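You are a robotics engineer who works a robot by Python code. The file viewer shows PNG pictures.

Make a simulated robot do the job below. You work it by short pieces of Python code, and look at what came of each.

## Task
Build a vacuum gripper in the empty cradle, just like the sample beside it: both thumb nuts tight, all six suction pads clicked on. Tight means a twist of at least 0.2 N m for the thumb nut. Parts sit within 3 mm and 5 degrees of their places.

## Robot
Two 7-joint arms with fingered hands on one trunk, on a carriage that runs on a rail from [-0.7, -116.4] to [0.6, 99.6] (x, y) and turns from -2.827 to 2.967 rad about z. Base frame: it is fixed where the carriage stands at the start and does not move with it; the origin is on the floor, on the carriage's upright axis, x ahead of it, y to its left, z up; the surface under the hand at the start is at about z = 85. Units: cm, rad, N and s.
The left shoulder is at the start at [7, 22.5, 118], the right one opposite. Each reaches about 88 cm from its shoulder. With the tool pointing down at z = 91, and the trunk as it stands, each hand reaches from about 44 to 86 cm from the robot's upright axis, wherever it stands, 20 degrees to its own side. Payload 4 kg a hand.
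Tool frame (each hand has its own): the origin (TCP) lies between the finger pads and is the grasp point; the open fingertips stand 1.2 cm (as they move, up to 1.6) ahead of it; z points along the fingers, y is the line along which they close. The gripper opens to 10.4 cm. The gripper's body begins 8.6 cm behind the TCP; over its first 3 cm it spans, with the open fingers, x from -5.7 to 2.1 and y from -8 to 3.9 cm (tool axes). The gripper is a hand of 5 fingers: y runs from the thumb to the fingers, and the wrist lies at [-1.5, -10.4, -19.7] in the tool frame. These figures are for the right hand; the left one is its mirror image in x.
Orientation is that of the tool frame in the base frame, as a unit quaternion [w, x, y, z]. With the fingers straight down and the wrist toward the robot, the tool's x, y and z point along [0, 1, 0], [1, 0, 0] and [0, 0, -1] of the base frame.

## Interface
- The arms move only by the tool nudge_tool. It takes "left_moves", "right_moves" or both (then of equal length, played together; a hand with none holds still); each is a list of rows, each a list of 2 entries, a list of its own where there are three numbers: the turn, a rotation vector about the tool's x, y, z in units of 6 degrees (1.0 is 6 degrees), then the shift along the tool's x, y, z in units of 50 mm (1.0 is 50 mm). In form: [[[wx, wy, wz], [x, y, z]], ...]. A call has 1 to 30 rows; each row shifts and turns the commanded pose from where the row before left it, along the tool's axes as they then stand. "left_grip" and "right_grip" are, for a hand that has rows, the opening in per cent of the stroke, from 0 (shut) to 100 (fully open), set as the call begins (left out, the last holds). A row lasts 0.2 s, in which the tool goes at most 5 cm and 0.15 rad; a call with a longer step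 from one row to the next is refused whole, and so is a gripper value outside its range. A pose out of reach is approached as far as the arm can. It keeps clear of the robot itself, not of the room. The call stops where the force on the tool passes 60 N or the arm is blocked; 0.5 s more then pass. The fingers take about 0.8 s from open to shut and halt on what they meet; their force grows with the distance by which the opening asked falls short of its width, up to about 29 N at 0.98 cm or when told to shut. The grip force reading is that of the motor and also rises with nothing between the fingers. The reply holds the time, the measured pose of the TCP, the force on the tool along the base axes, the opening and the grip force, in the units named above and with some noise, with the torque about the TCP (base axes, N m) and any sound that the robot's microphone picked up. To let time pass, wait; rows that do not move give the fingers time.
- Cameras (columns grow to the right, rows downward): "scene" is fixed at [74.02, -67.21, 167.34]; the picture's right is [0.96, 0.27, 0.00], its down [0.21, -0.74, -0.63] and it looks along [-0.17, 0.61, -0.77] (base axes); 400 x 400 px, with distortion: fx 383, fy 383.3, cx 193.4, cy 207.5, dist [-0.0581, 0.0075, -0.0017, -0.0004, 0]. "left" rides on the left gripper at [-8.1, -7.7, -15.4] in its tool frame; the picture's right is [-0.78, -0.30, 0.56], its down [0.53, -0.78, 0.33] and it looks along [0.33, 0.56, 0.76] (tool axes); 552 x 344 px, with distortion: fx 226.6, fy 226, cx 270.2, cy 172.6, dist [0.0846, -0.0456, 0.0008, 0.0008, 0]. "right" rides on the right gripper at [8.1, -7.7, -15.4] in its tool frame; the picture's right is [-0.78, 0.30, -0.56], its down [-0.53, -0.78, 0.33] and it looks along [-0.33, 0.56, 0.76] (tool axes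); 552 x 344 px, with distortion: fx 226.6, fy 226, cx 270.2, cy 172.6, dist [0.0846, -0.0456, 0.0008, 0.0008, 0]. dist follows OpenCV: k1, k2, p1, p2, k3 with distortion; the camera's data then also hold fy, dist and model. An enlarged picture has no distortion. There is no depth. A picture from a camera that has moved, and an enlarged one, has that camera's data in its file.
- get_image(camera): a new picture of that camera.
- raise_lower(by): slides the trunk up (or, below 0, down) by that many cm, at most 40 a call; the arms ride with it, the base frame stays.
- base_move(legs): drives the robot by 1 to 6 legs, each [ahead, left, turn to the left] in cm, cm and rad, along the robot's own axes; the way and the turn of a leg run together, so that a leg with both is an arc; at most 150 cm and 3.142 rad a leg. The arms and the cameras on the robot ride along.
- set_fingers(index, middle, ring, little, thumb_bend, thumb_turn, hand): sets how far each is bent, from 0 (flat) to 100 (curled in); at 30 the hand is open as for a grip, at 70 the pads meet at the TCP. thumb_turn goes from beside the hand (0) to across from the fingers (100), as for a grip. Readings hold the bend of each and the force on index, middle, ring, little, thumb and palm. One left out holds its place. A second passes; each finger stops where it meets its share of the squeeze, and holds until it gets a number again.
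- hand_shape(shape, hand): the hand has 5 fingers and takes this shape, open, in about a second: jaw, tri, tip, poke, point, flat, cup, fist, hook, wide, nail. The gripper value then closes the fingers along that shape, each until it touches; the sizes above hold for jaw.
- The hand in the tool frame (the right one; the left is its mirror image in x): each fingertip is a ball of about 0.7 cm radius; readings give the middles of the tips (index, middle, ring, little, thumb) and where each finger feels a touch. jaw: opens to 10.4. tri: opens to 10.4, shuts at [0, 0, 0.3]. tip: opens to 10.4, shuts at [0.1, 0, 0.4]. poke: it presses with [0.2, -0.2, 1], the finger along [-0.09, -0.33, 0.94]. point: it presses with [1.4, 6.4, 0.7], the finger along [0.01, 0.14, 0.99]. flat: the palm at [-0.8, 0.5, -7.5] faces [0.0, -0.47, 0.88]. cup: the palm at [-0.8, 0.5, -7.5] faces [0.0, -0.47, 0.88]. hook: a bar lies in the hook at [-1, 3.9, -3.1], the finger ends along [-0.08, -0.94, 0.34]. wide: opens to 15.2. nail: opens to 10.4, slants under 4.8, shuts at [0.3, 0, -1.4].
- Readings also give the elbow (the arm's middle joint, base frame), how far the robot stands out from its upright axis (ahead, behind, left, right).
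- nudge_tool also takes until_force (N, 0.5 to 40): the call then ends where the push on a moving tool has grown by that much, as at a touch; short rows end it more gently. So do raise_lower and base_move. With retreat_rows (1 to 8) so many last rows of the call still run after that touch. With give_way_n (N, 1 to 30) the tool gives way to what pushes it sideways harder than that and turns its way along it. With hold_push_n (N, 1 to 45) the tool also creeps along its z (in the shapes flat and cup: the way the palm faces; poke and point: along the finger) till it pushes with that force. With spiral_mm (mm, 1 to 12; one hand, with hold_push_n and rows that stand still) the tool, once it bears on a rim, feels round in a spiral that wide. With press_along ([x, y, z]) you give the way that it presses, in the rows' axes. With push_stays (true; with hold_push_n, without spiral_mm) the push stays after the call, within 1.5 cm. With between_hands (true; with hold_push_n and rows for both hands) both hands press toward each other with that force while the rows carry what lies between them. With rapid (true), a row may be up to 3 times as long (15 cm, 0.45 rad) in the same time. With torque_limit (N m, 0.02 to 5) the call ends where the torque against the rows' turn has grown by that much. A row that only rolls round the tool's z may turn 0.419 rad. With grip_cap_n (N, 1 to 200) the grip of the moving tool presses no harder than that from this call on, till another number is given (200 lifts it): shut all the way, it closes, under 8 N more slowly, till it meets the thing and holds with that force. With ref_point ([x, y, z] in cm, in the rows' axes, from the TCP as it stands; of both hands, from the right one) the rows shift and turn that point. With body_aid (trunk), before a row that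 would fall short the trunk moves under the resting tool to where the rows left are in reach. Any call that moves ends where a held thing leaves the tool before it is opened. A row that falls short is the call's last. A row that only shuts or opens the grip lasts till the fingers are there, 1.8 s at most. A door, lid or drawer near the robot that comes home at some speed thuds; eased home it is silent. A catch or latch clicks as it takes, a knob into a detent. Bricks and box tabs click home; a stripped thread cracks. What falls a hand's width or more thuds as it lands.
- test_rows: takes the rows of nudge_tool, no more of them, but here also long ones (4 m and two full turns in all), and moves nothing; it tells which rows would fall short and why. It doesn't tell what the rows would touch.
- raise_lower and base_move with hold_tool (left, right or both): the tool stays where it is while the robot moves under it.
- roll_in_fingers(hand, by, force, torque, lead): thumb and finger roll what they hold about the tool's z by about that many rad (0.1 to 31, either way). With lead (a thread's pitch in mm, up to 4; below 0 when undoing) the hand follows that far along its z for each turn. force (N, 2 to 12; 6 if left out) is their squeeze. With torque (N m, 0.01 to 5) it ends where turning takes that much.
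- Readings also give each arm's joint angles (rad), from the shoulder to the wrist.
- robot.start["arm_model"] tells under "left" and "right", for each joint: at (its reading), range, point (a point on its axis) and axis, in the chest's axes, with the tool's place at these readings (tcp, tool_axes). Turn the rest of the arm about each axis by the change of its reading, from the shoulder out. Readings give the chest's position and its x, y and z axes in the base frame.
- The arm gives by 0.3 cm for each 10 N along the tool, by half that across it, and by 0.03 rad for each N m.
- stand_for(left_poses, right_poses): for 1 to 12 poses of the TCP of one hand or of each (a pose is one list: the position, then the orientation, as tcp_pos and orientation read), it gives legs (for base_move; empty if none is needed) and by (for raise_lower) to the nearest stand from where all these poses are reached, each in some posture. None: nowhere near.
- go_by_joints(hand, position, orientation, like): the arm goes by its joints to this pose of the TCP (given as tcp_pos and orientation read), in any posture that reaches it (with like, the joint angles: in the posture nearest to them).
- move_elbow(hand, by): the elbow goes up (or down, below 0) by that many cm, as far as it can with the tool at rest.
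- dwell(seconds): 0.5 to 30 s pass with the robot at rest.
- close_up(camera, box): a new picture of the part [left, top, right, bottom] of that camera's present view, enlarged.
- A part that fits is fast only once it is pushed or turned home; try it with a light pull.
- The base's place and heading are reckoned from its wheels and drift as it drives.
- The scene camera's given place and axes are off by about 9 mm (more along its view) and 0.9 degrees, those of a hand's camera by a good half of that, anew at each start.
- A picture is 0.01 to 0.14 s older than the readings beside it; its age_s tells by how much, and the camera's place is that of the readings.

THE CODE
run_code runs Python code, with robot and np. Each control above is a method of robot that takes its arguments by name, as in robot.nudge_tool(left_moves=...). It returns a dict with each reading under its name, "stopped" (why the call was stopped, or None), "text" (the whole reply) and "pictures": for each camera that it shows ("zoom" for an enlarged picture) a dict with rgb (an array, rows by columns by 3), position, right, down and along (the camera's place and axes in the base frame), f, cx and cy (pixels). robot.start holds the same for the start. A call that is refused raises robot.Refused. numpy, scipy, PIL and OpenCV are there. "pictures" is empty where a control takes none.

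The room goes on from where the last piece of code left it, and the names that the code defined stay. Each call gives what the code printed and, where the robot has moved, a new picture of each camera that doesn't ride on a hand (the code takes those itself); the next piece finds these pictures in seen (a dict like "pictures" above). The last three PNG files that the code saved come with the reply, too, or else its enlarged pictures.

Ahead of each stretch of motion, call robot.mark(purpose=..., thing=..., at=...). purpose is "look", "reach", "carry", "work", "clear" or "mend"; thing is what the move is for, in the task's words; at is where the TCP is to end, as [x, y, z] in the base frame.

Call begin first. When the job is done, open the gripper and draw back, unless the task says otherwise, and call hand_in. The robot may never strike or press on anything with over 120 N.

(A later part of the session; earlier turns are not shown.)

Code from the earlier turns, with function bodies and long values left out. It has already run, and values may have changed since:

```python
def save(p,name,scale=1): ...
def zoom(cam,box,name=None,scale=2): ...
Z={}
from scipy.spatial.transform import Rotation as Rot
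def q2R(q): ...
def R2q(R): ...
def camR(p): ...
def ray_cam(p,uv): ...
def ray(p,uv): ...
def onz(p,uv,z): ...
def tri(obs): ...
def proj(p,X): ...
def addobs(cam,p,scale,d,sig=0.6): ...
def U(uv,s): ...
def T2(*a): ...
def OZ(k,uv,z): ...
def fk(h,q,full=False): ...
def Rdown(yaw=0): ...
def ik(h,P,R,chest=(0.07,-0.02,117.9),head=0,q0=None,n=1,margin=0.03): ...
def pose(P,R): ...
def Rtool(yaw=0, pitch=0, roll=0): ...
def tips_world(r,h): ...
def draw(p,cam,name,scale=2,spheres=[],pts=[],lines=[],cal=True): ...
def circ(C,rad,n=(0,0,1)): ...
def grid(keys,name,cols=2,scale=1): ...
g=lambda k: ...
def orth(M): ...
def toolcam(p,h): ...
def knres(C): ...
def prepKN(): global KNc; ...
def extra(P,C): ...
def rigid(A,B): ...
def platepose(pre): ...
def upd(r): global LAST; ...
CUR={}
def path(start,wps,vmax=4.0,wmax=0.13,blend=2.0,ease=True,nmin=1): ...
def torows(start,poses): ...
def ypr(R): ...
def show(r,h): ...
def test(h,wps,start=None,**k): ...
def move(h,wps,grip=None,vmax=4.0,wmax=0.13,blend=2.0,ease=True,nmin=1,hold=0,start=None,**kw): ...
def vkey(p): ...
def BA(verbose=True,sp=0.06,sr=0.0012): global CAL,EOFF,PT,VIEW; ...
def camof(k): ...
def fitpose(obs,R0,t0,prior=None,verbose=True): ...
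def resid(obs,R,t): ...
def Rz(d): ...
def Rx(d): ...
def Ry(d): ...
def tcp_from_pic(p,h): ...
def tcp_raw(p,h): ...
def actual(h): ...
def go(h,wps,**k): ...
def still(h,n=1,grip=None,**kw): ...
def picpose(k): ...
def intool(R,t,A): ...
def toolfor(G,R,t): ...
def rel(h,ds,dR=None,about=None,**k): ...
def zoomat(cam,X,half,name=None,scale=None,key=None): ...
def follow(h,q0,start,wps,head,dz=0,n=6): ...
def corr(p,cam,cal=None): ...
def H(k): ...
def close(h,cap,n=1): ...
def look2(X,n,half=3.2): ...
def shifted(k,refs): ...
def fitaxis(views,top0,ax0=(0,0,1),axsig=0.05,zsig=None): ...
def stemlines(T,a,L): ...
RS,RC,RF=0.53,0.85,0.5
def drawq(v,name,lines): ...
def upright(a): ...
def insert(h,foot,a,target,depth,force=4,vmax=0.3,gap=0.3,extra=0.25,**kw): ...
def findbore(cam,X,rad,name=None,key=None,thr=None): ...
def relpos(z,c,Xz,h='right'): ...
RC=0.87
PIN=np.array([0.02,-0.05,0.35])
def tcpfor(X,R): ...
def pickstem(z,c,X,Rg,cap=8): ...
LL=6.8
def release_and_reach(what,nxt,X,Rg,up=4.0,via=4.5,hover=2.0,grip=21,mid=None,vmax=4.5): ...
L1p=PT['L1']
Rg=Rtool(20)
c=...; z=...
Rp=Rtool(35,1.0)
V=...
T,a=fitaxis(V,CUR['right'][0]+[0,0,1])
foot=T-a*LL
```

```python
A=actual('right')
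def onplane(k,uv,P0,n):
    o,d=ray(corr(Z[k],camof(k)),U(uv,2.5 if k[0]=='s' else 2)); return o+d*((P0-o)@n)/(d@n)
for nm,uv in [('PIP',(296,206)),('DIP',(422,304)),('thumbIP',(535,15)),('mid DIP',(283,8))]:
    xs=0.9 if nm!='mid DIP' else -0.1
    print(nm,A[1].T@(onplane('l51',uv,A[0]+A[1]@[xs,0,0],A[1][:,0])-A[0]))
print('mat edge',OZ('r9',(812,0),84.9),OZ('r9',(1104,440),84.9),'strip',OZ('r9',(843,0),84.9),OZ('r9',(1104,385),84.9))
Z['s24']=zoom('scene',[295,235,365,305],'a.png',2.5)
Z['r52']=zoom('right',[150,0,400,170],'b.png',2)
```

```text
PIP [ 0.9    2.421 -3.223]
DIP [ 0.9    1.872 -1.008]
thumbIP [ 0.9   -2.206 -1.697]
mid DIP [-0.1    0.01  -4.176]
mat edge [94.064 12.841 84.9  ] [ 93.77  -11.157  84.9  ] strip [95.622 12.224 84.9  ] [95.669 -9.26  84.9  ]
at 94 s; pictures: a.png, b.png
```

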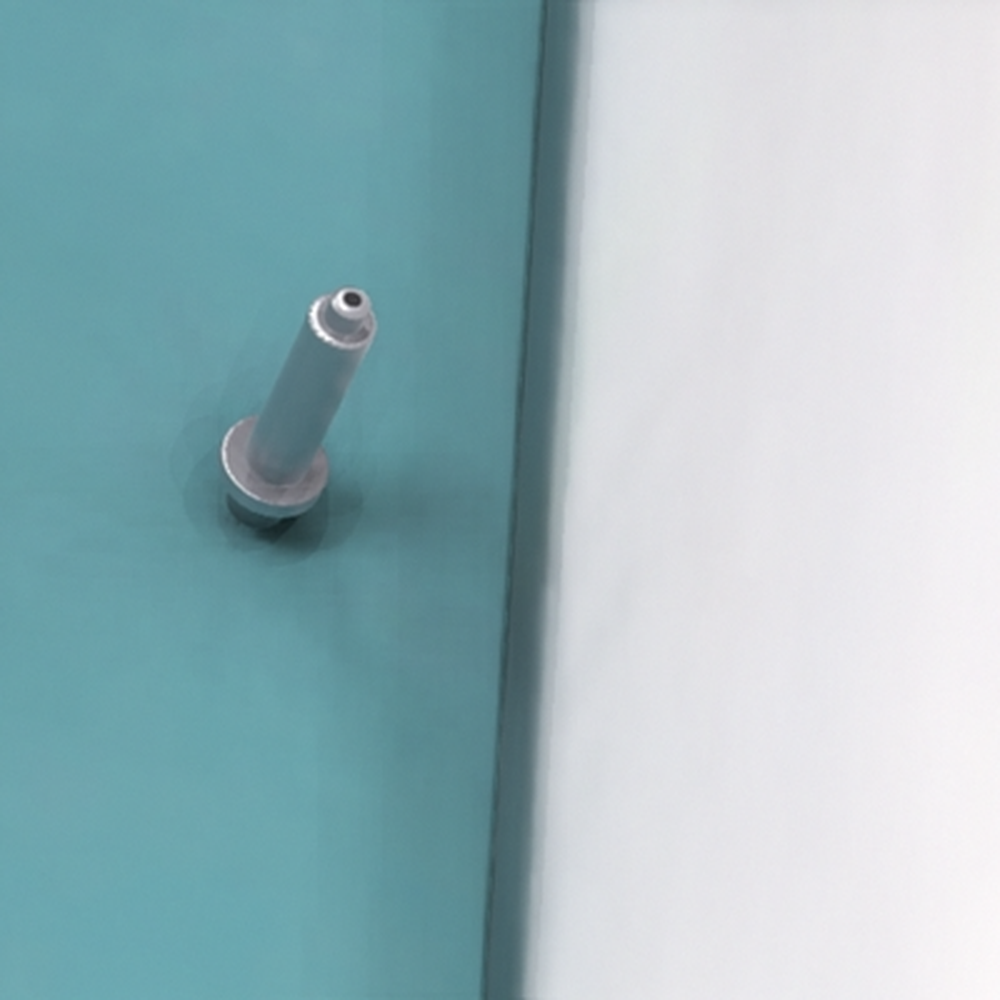

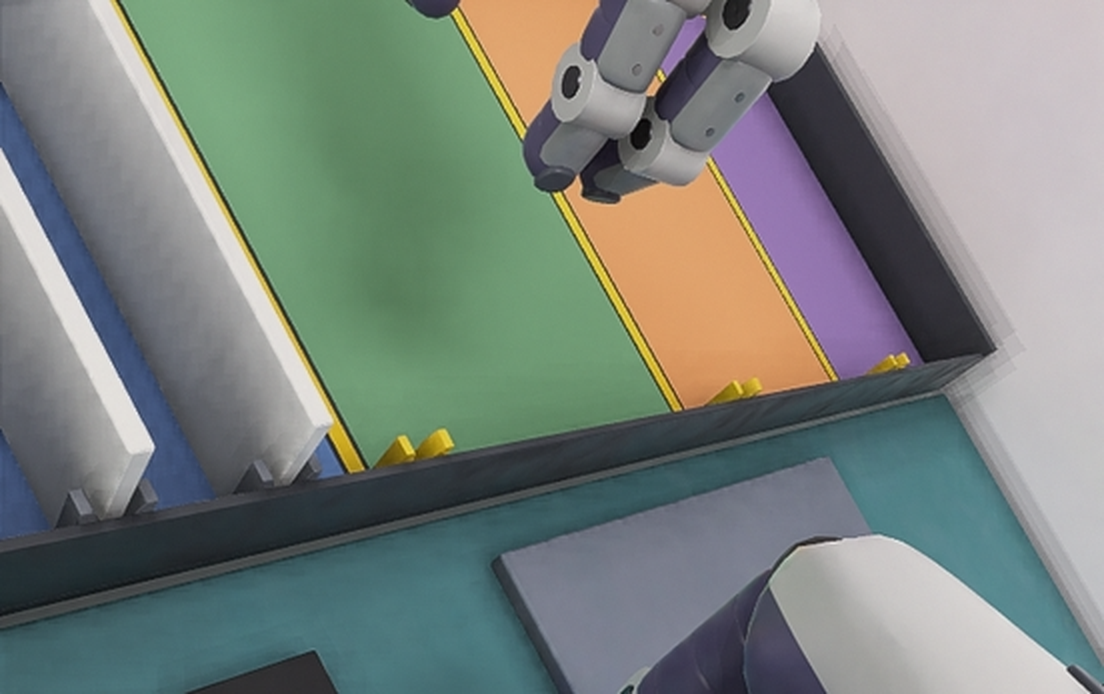

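```python
L2p=OZ('s24',(351,298),91.67); print(L2p,'wall',OZ('s24',(515,500),84.9),OZ('s24',(560,500),84.9))
Rg=Rtool(0,5)
if release_and_reach("long stem","long stem by the wall",L2p+[-0.5,0,0],Rg):
    top,z,c=findbore('right',L2p,0.15,'a.png','r53'); print(picpose('r53')[0],relpos(z,c,L2p[2]))
    zoomat('scene',CUR['right'][0]+[0,0,2],8,'b.png',key='s25')
    p=robot.get_image(camera='right')['pictures']['right']; save(p,'c.png',2); Z['r54']=p
```

```text
[ 89.411 -13.321  91.67 ] wall [ 93.83  -12.032  84.9  ] [ 94.587 -11.827  84.9  ]
right t 95.0 stop None pos [42.4, 13.46, 92.09] ypr [35.  -1.6  0.4] F [0.0, -0.3, 0.0] T [-0.01, 0.02, 0.02] w 2.43 gf 0.1 ff [0.0, 0.0, 0.0, 0.1, 0.0, 0.0]
   tips [[0.0, 1.87, 0.49], [-0.72, -0.42, -5.06], [-2.56, -0.68, -5.72], [-3.61, -0.76, -6.28], [0.04, -1.91, 0.21]] touch None mean [-0.03, -0.15, 0.61]
right t 98.7 stop None pos [88.98, -13.44, 93.73] ypr [ 0.2 -5.1 -0.1] F [-0.1, -0.3, 0.6] T [0.03, 0.0, 0.0] w 2.43 gf 0.0 ff [0.1, 0.0, 0.0, 0.1, 0.1, 0.0]
   rows 16 err [ 0.05 -0.1   0.06] [-0.09 -0.11  0.16]
[47.7, -28.15, 110.91] [1.229, 0.834, -1.045, 0.927, -2.29, 0.998, -2.56]
bore right [ 89.609 -13.41   91.67 ] moved [ 0.2  -0.09  0.  ] area ratio 0.81
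[ 89.084 -13.521  93.642] [ 89.604 -13.407  91.652]
at 99 s; pictures: scene, a.png, b.png, c.png
```

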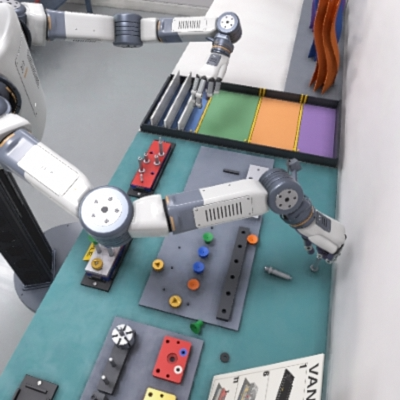

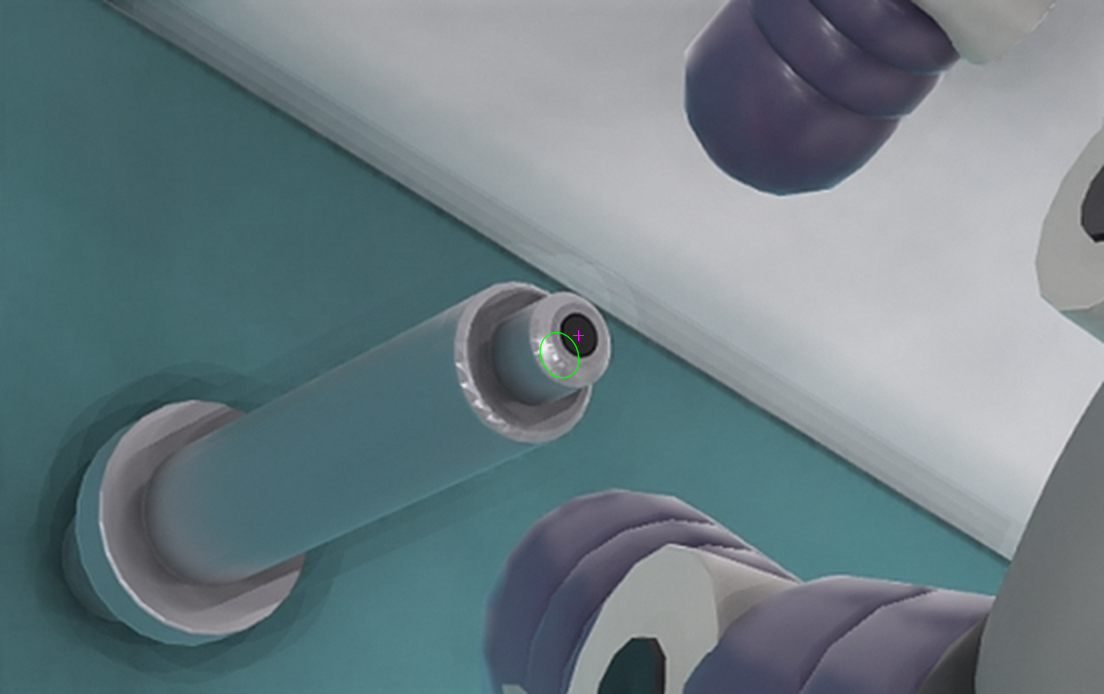

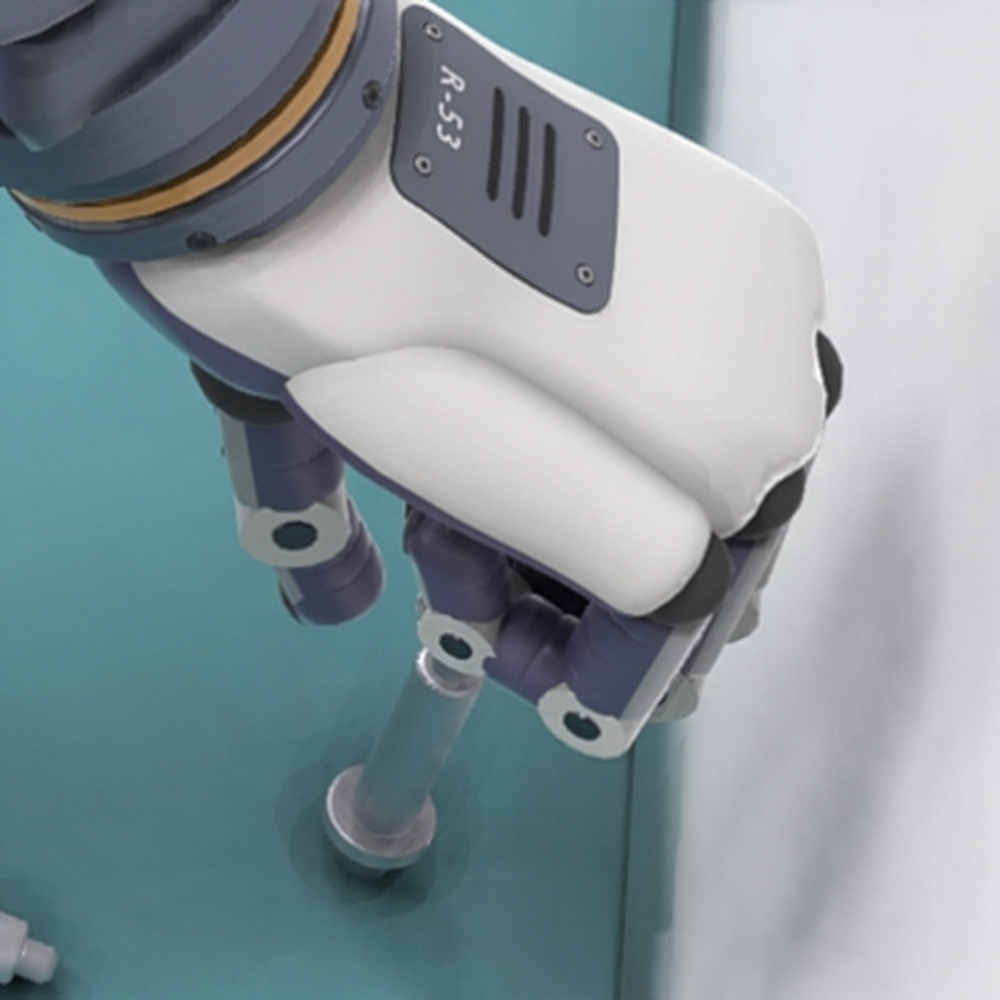

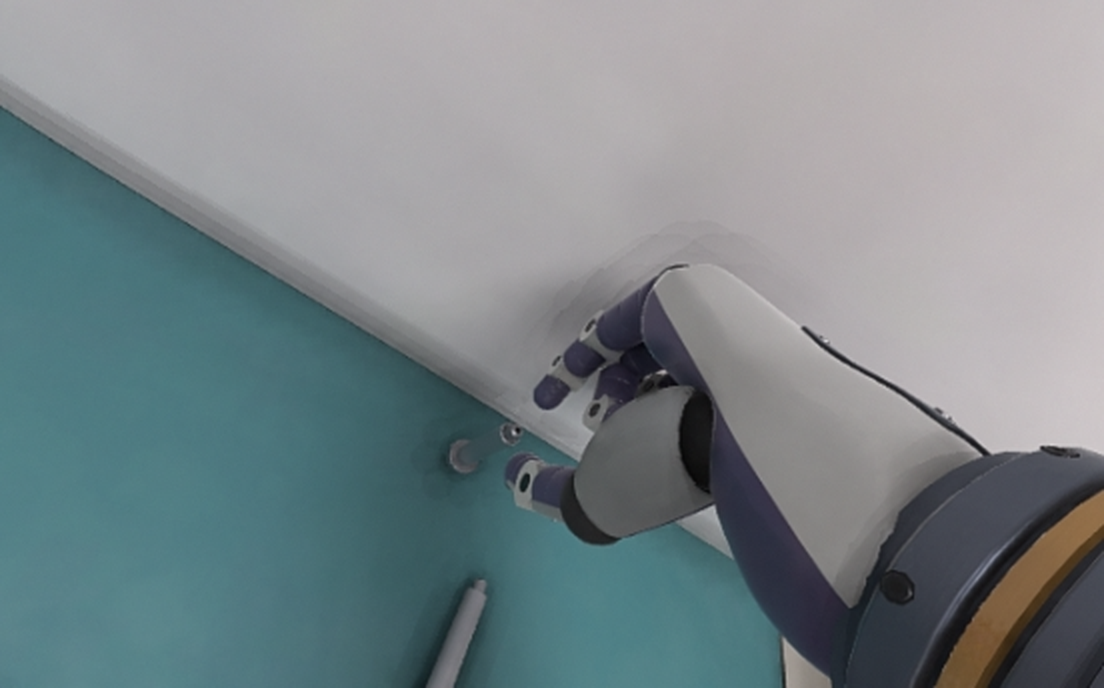

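```python
Z['r55']=zoom('right',[190,270,290,344],'c.png',2)
top=relpos(z,c,L2p[2])-[0.04,0,0]
r=go('right',[(tcpfor(top+[0,0,1.0],Rg),Rg),(tcpfor(top-[0,0,1.45],Rg),Rg)],vmax=0.5,blend=0.4,until_force=4)
if not r['stopped']:
    r=close('right',8)
    if 0.55<r['right_width']<1.1:
        robot.mark(purpose="carry",thing="long stem into the +y row, near hole",at=[float(v) for v in H('1n')+[0,0,4.5]])
        A=actual('right'); Rp=Rtool(60,5); Pt=tcpfor(H('1n')+[0,0,6.1],Rp)
        wps=[(A[0]+[-1,0,5],A[1]),(np.array([60,3,100.5]),Rtool(30,5)),(Pt+[3,0,6.3],Rp),(Pt+[0,0,5.3],Rp),(Pt,Rp)]
        t=test('right',wps+[(Pt-[0,0,2],Rp)]); print(t.split('\n')[0])
        if t.startswith('every'):
            r=go('right',wps,vmax=4.2,blend=3,hold=1); print(r['right_elbow'],r['right_joint angles'],r.get('right_touch'))
            look2(H('1n')+[0,0,3.5],56,3.8)
```

```text
right t 100.9 stop None pos [89.69, -13.26, 90.67] ypr [-0.3 -5.   0.2] F [0.2, -0.3, 0.0] T [0.01, -0.02, 0.05] w 2.43 gf 0.0 ff [0.0, 0.1, 0.0, 0.0, 0.1, 0.0]
   rows 9 err [0.11 0.17 0.11] [ 0.17 -0.02 -0.24]
right t 102.5 stop None pos [89.69, -13.25, 90.66] ypr [-0.2 -4.9  0.1] F [0.1, -0.3, 0.4] T [-0.01, 0.0, 0.01] w 0.84 gf 8.0 ff [6.5, 0.1, 0.1, 0.1, 6.3, 0.1]
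   tips [[0.05, 0.89, 0.37], [-0.92, -0.38, -5.24], [-2.44, -0.65, -5.96], [-3.51, -0.69, -6.73], [0.01, -1.24, 0.32]] touch [[0.12, 0.36, 0.34], None, None, None, [0.11, -0.78, 0.29]] mean [0.11, 0.14, 0.24]
every row is in reach
right t 107.0 stop None pos [38.95, 13.3, 94.21] ypr [60.2 -4.9  0.4] F [0.3, -1.2, 0.4] T [-0.02, -0.03, 0.01] w 0.84 gf 7.5 ff [6.2, 0.0, 0.0, 0.1, 6.2, 0.0]
   rows 20 err [-0.11 -0.03  0.24] [0.08 0.36 0.19]
[46.39, -26.88, 105.41] [1.037, 0.764, -1.229, 2.438, -2.452, 1.395, -2.182] [[0.04, 0.34, 0.27], None, None, None, [0.04, -0.68, 0.31]]
at 107 s; pictures: scene, c.png, a.png, b.png
```

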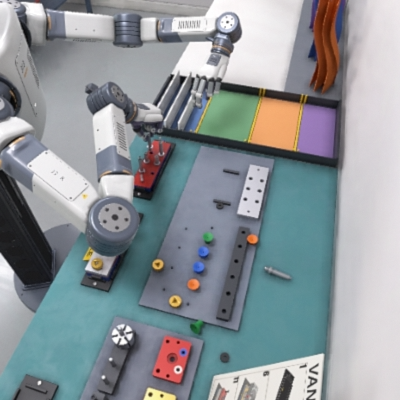

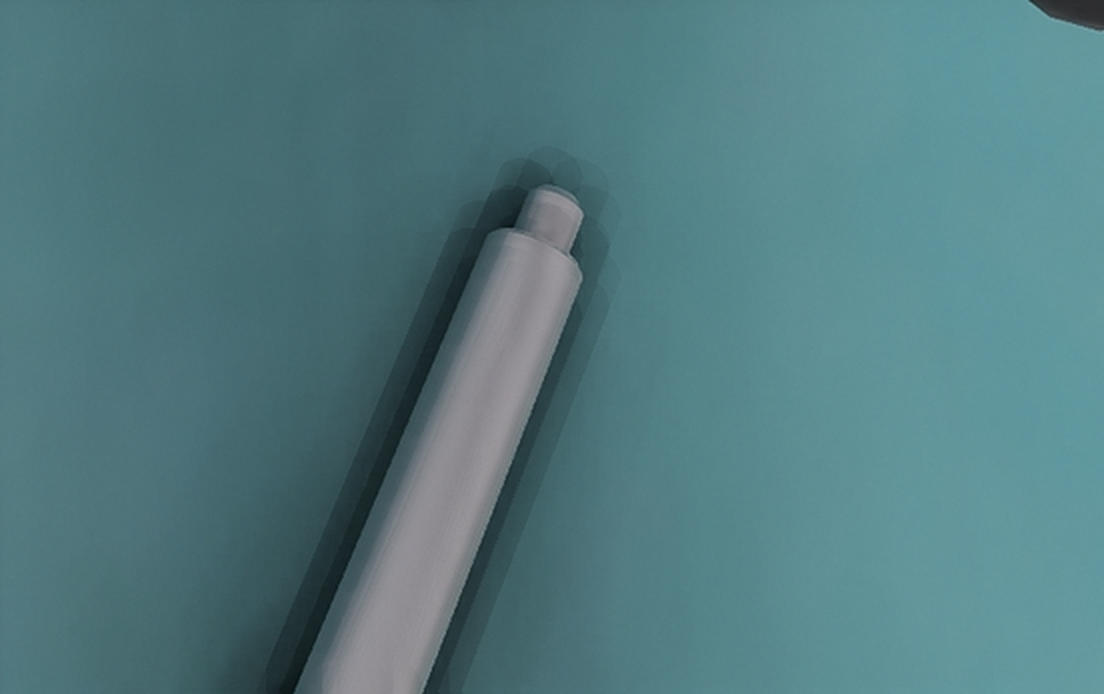

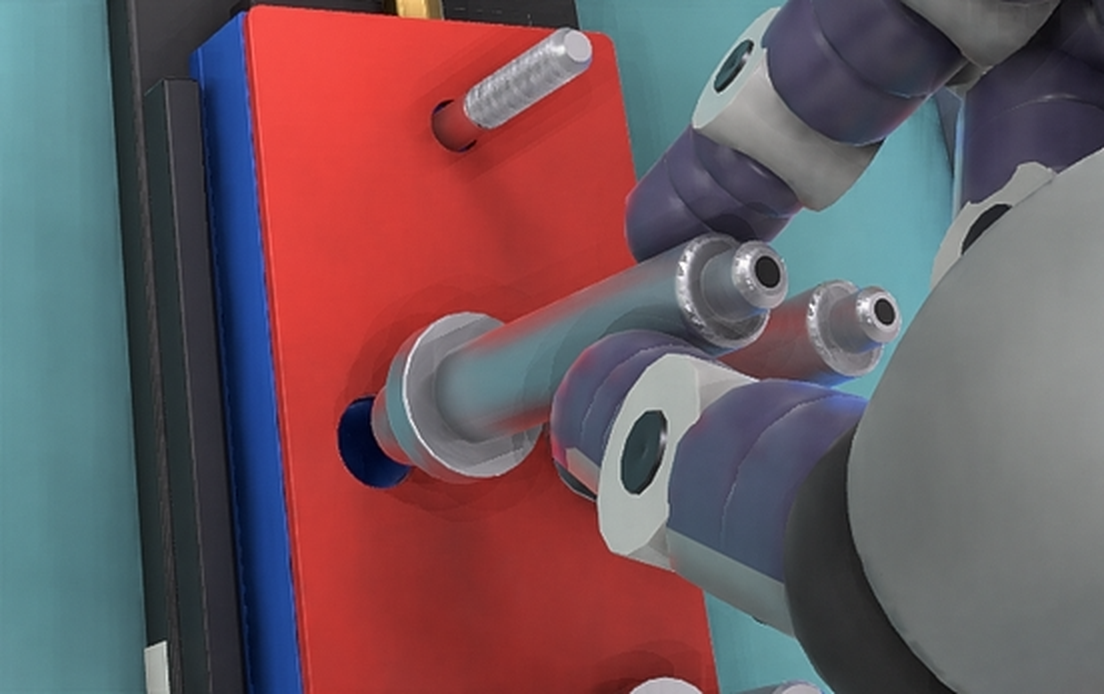

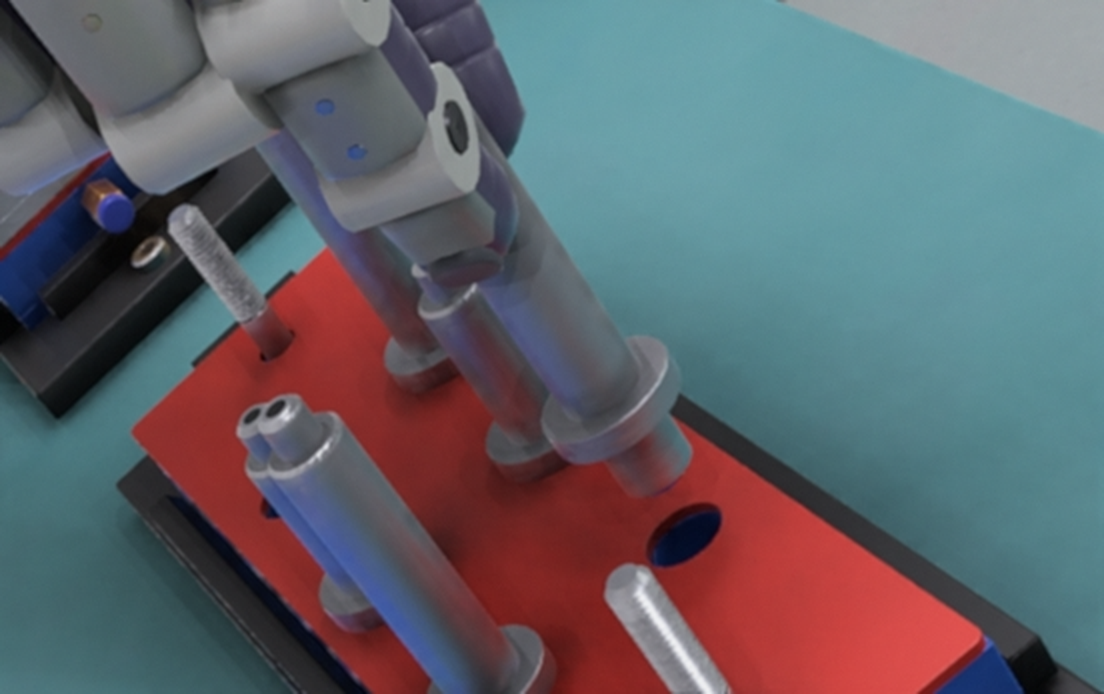

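```python
V=[('l56',[(H('1n'),(684,535))],None,[((545,431),RC),((661,342),RC),((618,481),RF),((686,439),RF),((565,257),RS)],[((603,386),LL-1.55)]),
   ('r56',[(H('1n'),(377,443)),(PT['aAt'],(578,48))],(767,271),[((445,315),RC),((502,473),RC),((590,287),RS)],[((473,393),LL-1.55)])]
T,a=fitaxis(V,CUR['right'][0]+[0,0,1])
foot=T-a*LL; print('foot',foot,'hole',H('1n'))
if np.linalg.norm((foot-H('1n'))[:2])<0.6:
    r=insert('right',foot,a,H('1n')+[-0.02,0,0],1.15,force=3.5)
    look2(H('1n')+[0,0,2.5],57,3.8)
```

```text
l56 shift [-0.028  0.022 -0.023]
   r56 shift [0.232 0.129 0.069]
top [38.772 13.179 95.363] axis [-0.01  -0.025  1.   ] tilt 1.5 res [ 0.8 -0.1 -0.1 -0.4 -2.3 -1.3  0.2  0.  -0.   0.6  0.1  1.3  0.5  0.   0.4  1.6  0.6]
foot [38.837 13.347 88.565] hole [39.031 13.323 87.521]
right t 109.6 stop stopped in row 9 (right hand): the force on the tool changed by as much as was asked; the commanded pose now lies on the row's line, as far along as the tool got pos [39.14, 13.37, 92.02] ypr [60.3 -3.5  0.1] F [0.0, 1.5, 0.8] T [0.01, -0.01, 0.02] w 0.83 gf 7.8 ff [6.8, 0.0, 0.0, 0.0, 6.8, 0.0]
   left to the seat 0.07 touch [[0.1, 0.43, 0.27], None, None, None, [0.03, -0.71, 0.36]] []
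at 110 s; pictures: scene, a.png, b.png
```

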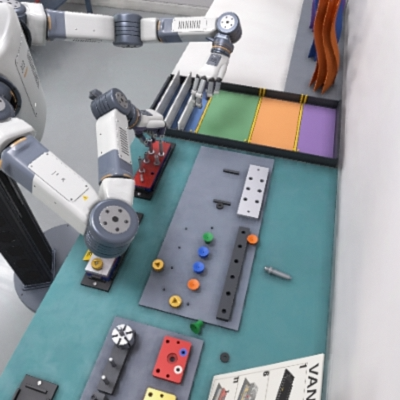

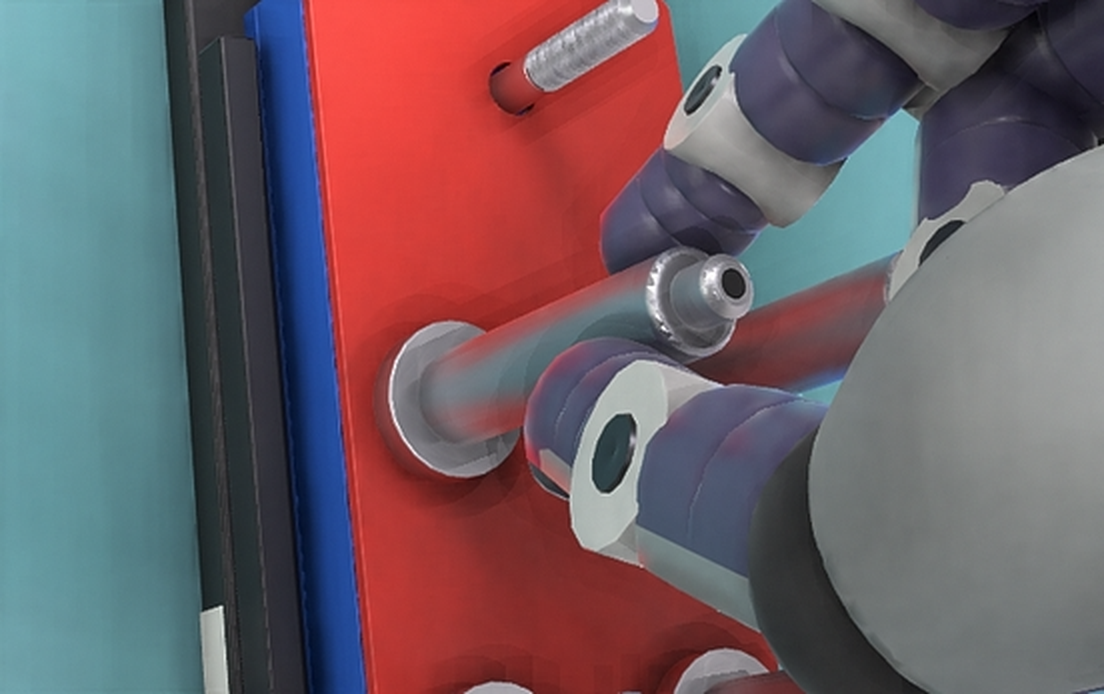

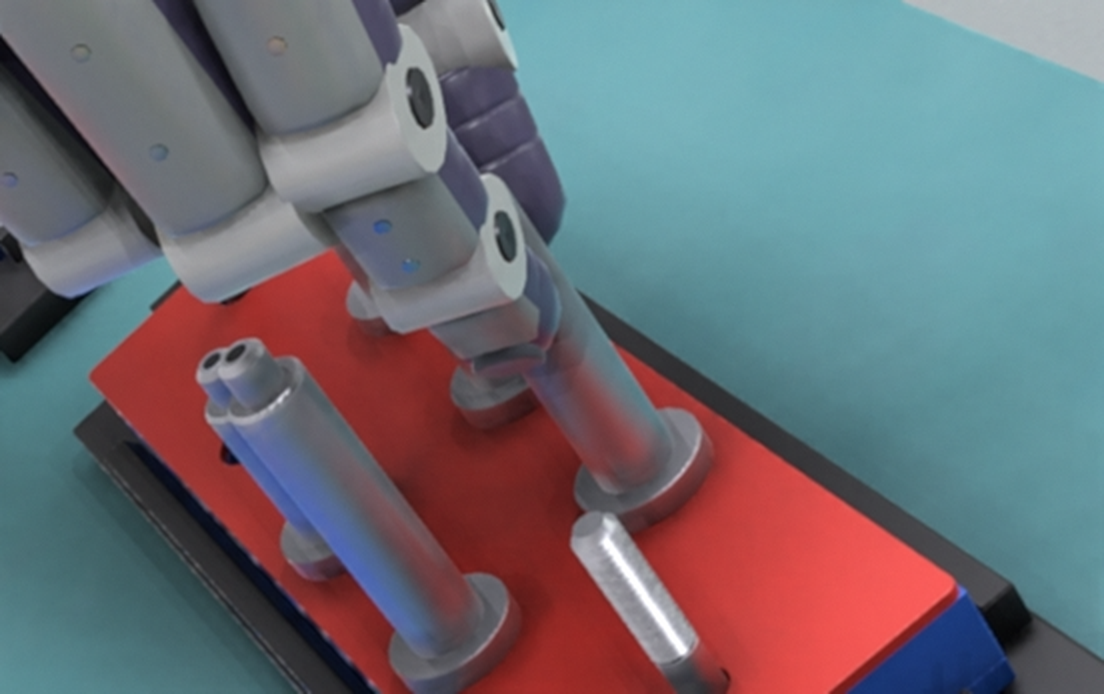

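```python
nip=T2(('r55',(553,197)),('s21',(728,569))); print('nipple',nip)
ft=OZ('s21',(196,358),85.82); nt=OZ('s21',(728,569),85.42); u=(nt-ft)/np.linalg.norm(nt-ft); az=np.degrees(np.arctan2(u[1],u[0])); print(ft,nt,az)
X1=ft+u*3.3; R1_=Rtool(az-90,0,14)
A=actual('right'); P1=tcpfor([X1[0],X1[1],85.9],R1_)
R2_=Rtool(0,0,14); X2=np.array([83.5,-14,85.9]); R3_=Rtool(0,0,-43); X3=X2+[0,1.5,0]; R4_=Rtool(70,0,51)
w1=[(A[0]+[0,0,4.5],A[1]),(np.array([62,-2,98.]),Rtool(-20,0,5)),(P1+[-2,0,7],R1_),(P1+[0,0,2.5],R1_)]
allw=w1+[(P1,R1_),(P1+[0,0,2.5],R1_),(tcpfor(X2+[0,0,2.5],R2_),R2_),(tcpfor(X2,R2_),R2_),(tcpfor(X3,R3_),R3_),(tcpfor(X3+[0,0,6],R3_),R3_),(np.array([62,-3,97.]),Rtool(30,0,20)),(H('3f')+[4,0,8],R4_),(H('3f')+[0,0,6],R4_),(H('3f')+[0,0,4],R4_)]
ps=[];st=A
for w in allw:
    n=2 if np.linalg.norm(Rot.from_matrix(st[1].T@w[1]).as_rotvec())>0.5 else 1
    ps+=path(st,[w],vmax=100,wmax=10,ease=False,nmin=n); st=w
print(len(ps)); print(robot.test_rows(right_moves=torows(A,ps))['text'])
```

```text
nipple (array([ 84.619, -17.089,  85.415]), [0.06, 0.06])
[ 77.951 -16.138  85.82 ] [ 84.563 -17.102  85.42 ] -8.294897074465032
20
right hand would fall short: row 20 (row 20: joint 7 at its end (1 is at the shoulder); short by 1.6 cm and 0.0 rad; another posture of the arm reaches the last pose; with body_aid the robot looks for a place from which the rows are in reach)
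right fingertips at the last pose, as now bent (base frame): [[42.1, 6.1, 91.3], [46.8, 3.3, 94.5], [48.3, 2.6, 93.7], [49.3, 2.0, 93.1], [41.5, 4.2, 91.4]]
at 110 s; pictures: scene
```

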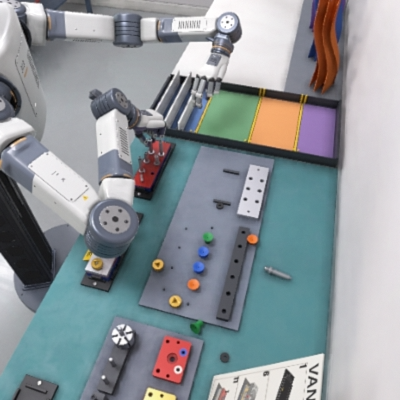

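```python
robot.mark(purpose="clear",thing="long stem",at=[float(v) for v in w1[0][0]])
r=still('right',1,grip=22)
robot.mark(purpose="reach",thing="long stem lying on the table",at=[float(v) for v in P1])
r=go('right',w1,vmax=4.5,wmax=0.145,blend=3); print(r['right_elbow'],r['right_joint angles'])
zoomat('right',X1,4,key='r58')
draw(Z['r58'],'right','a.png',lines=stemlines(nt,u,6.75),spheres=[(c,0.7) for c in tips_world(r,'right')[[0,4]]])
zoomat('scene',X1+[0,0,2],8,'b.png',key='s26')
print(picpose('r58')[0])
```

```text
right t 111.0 stop None pos [39.13, 13.38, 91.98] ypr [60.3 -3.5  0.1] F [-0.3, -0.3, 0.3] T [-0.02, 0.03, 0.02] w 2.52 gf 0.0 ff [0.0, 0.0, 0.0, 0.0, 0.0, 0.0]
   tips [[0.03, 1.94, 0.32], [-0.78, -0.44, -4.92], [-2.5, -0.71, -5.55], [-3.66, -0.75, -6.36], [0.05, -1.9, 0.38]] touch None mean [0.04, 0.0, 0.49]
right t 116.3 stop None pos [81.01, -16.78, 88.68] ypr [-98.3  -0.1  13.9] F [-0.3, -0.6, -0.4] T [0.01, 0.03, -0.01] w 2.54 gf 0.1 ff [0.1, 0.0, 0.0, 0.0, 0.1, 0.0]
   rows 24 err [-0.09 -0.13 -0.05] [-0.13  0.07 -0.04]
[49.17, -22.1, 111.85] [1.353, 0.672, -1.464, 0.831, -2.293, 1.744, -0.735]
[ 81.069 -16.942  88.526]
at 116 s; pictures: scene, a.png, b.png
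```

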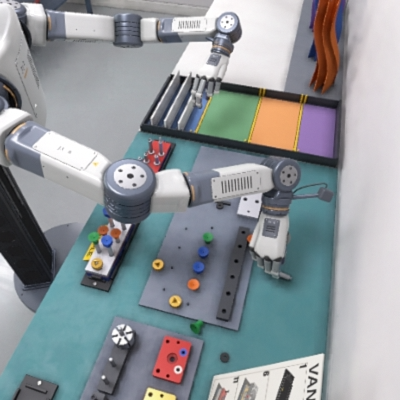

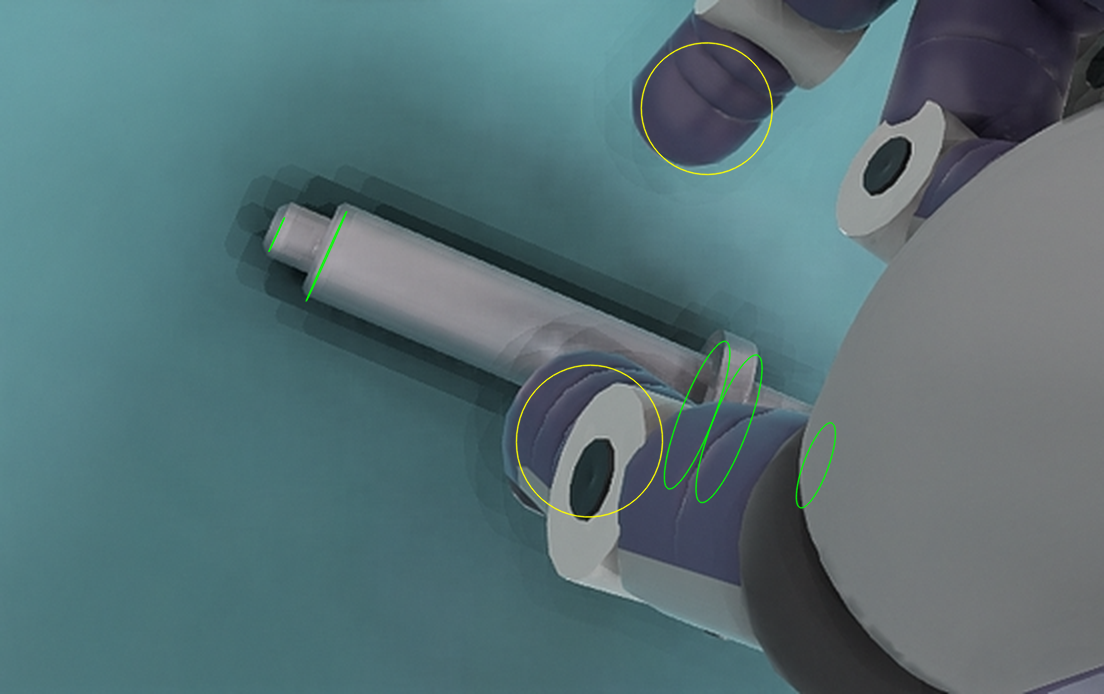

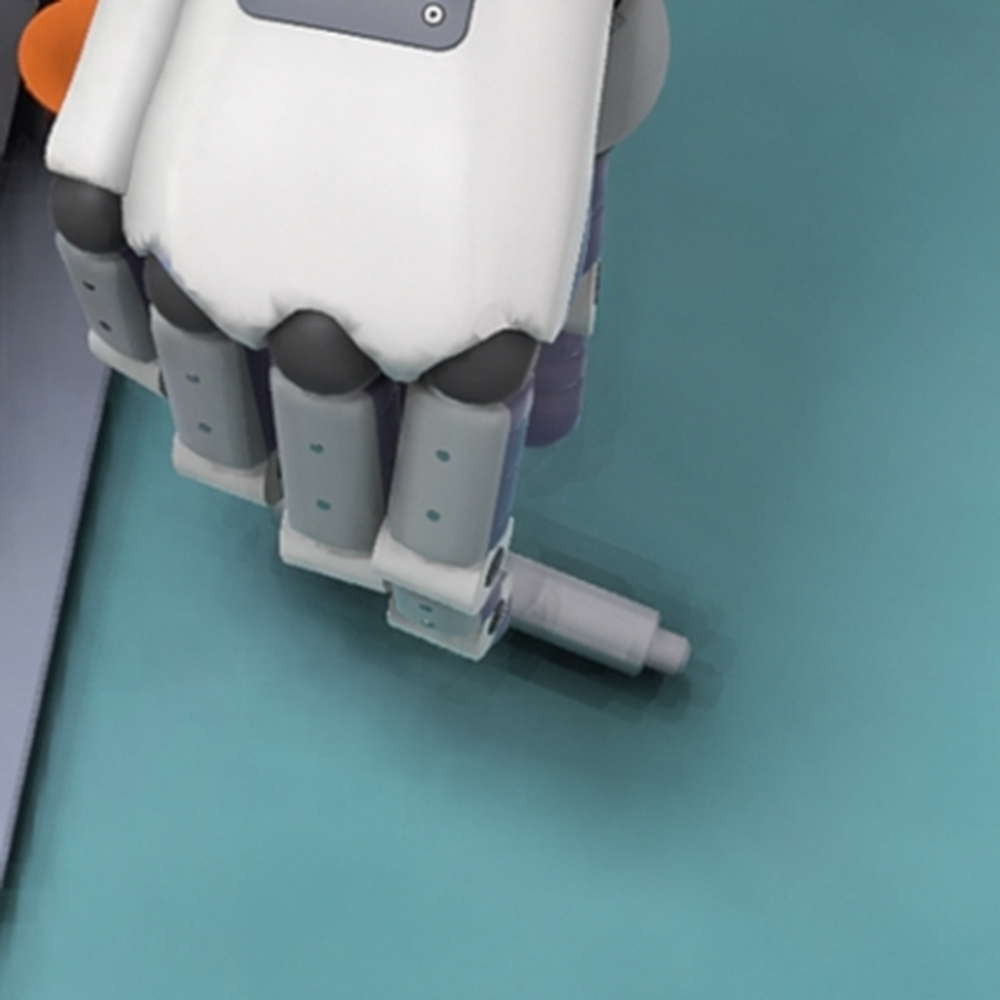

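```python
r=go('right',[(P1+[0,-0.08,0.6],R1_)],vmax=1.0)
r=rel('right',[(0,0,-1.0)],vmax=0.2,ease=False,until_force=2.5); print(r.get('right_touch'))
r=still('right',4,grip=0,grip_cap_n=7,hold_push_n=1.5)
zoomat('right',X1,4,'a.png',key='r59')
```

```text
right t 117.1 stop None pos [81.25, -16.64, 87.02] ypr [-98.3  -0.1  14.1] F [1.1, -0.1, -0.1] T [-0.02, -0.01, -0.04] w 2.54 gf 0.0 ff [0.1, 0.0, 0.0, 0.0, 0.1, 0.0]
   rows 2 err [0.15 0.09 0.19] [-0.14 -0.04 -0.04]
right t 118.3 stop None pos [81.1, -16.48, 86.22] ypr [-98.2  -0.   14.1] F [-0.4, 0.9, 2.0] T [0.08, 0.01, 0.03] w 2.52 gf 0.1 ff [0.1, 0.0, 0.1, 0.0, 2.5, 0.0]
   rows 5 err [-0.07  0.21  0.27] [0.04 0.03 0.09]
[None, None, None, None, [-0.6, -2.11, 1.05]]
right t 120.1 stop None pos [81.06, -16.51, 86.23] ypr [-98.2  -0.1  14.1] F [-0.7, 0.0, 0.3] T [-0.01, 0.0, 0.01] w 0.71 gf 7.0 ff [6.0, 0.1, 0.1, 0.1, 6.2, 0.0]
   tips [[0.09, 0.92, 0.36], [-0.91, -0.33, -5.31], [-2.48, -0.7, -6.08], [-3.54, -0.77, -6.64], [0.01, -1.17, 0.21]] touch [[0.08, 0.35, 0.56], None, None, None, [-0.12, -0.73, 0.36]] mean [0.16, 0.02, 1.43]
at 120 s; pictures: scene, a.png
```

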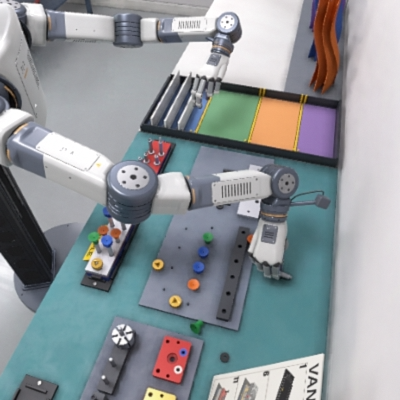

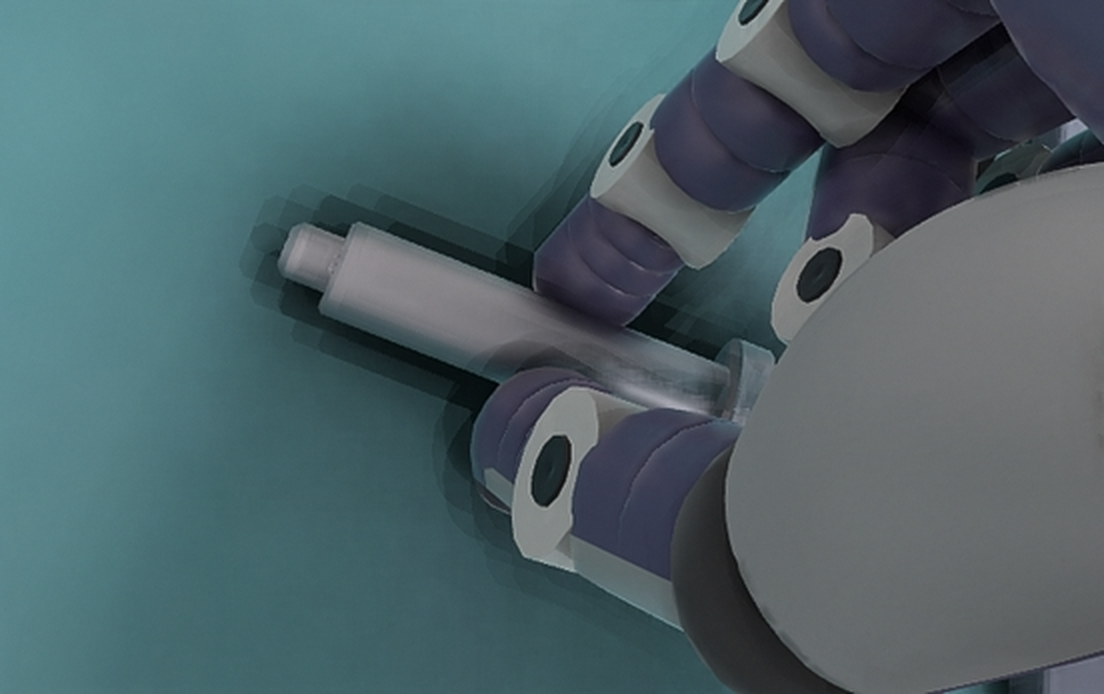

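```python
robot.mark(purpose="carry",thing="lying long stem, swung round for a slanted grip",at=[83.5,-14.1,86.25])
A=actual('right'); R2_=Rz(98.2)@A[1]; P2=np.array([83.5,-14.1,A[0][2]])
r=go('right',[(A[0]+[0,0,2],A[1]),(P2+[0,0,2],R2_),(P2+[0,0,0.5],R2_)],vmax=2.5,wmax=0.14,blend=1.5); print(r.get('right_touch'),r['right_elbow'])
zoomat('right',P2,4,'a.png',key='r60')
if r['right_width']>0.5:
    r=rel('right',[(0,0,-0.75)],vmax=0.2,ease=False,until_force=2.0); print(r.get('right_touch'))
```

```text
right t 123.8 stop None pos [83.56, -14.05, 86.67] ypr [-0.1 -0.2 14.1] F [-0.5, 0.1, -0.3] T [0.02, -0.02, -0.04] w 0.54 gf 6.8 ff [5.7, 0.1, 0.0, 0.0, 5.8, 0.0]
   rows 16 err [ 0.06  0.05 -0.  ] [ 0.04 -0.11 -0.05]
[[0.14, 0.36, 0.51], None, None, None, [0.01, -0.55, 0.34]] [45.19, -34.33, 112.55]
right t 125.2 stop stopped in row 4 (right hand): the force on the tool changed by as much as was asked; the commanded pose now lies on the row's line, as far along as the tool got pos [83.74, -13.89, 86.28] ypr [-0.2 -0.1 14.2] F [-1.0, 1.0, 0.6] T [-0.02, 0.0, -0.05] w 0.54 gf 6.8 ff [5.7, 0.1, 0.0, 0.0, 5.9, 0.0]
   rows 4 err [0.22 0.12 0.36] [ 0.06  0.12 -0.09]
[[0.14, 0.44, 0.52], None, None, None, [0.1, -0.71, 0.52]]
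at 125 s; pictures: scene, a.png
```

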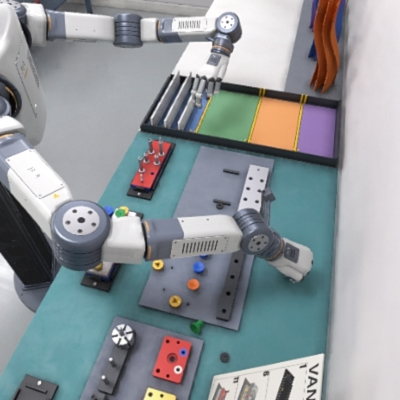

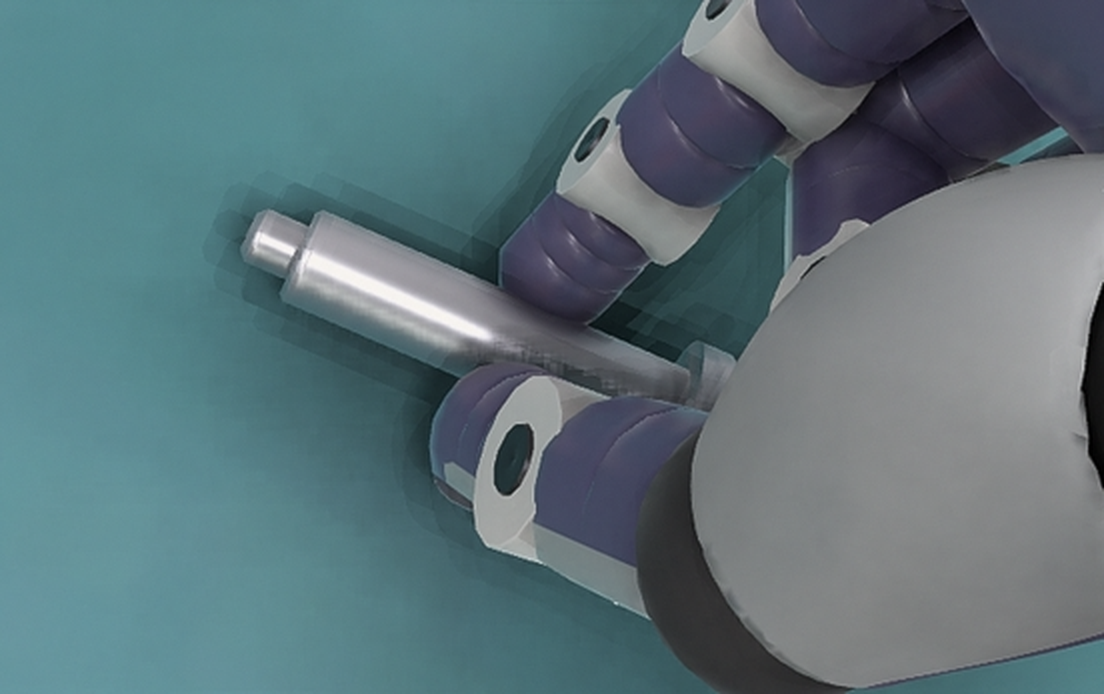

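```python
A=actual('right'); C=A[0]+A[1]@PIN; print(C)
X3=C+[-0.1,1.5,0]; R3_=Rtool(0,0,-43)
robot.mark(purpose="reach",thing="lying long stem, slanted grip near its tip",at=[float(v) for v in tcpfor(X3,R3_)])
r=still('right',1,grip=22)
r=go('right',[(tcpfor(C+[0,0.2,0.6],Rtool(0,0,8)),Rtool(0,0,8)),(tcpfor(X3+[0,0,0.8],R3_),R3_)],vmax=2,wmax=0.13,blend=0.5); print(r['right_elbow'],r['right_joint angles'],r.get('right_touch'))
zoomat('right',X3,4,'a.png',key='r61'); zoomat('scene',X3+[0,0,2],9,'b.png',key='s27'); print(picpose('r61')[0])
```

```text
[ 83.564 -13.831  85.854]
right t 126.8 stop None pos [83.5, -13.95, 86.3] ypr [-0.2 -0.1 14.2] F [-0.4, 0.7, -0.3] T [0.0, 0.04, 0.01] w 2.24 gf 0.0 ff [0.0, 0.0, 0.0, 0.0, 0.4, 0.0]
   tips [[-0.02, 1.9, 0.45], [-0.82, -0.37, -4.77], [-2.51, -0.59, -5.58], [-3.59, -0.77, -6.18], [0.0, -2.06, 0.31]] touch [None, None, None, None, [-0.66, -2.1, 1.19]] mean [0.05, 0.2, 0.46]
right t 129.2 stop None pos [83.68, -12.1, 87.09] ypr [  0.1   0.3 -42.9] F [-0.5, -0.4, 0.4] T [0.02, 0.03, -0.02] w 2.24 gf 0.0 ff [0.0, 0.0, 0.1, 0.0, 0.1, 0.0]
   rows 10 err [0.17 0.01 0.17] [0.1  0.29 0.06]
[49.79, -19.61, 112.7] [1.415, 0.583, -1.815, 0.885, -2.447, 1.321, -2.334] None
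[ 83.477 -12.218  86.814]
at 129 s; pictures: scene, a.png, b.png
```

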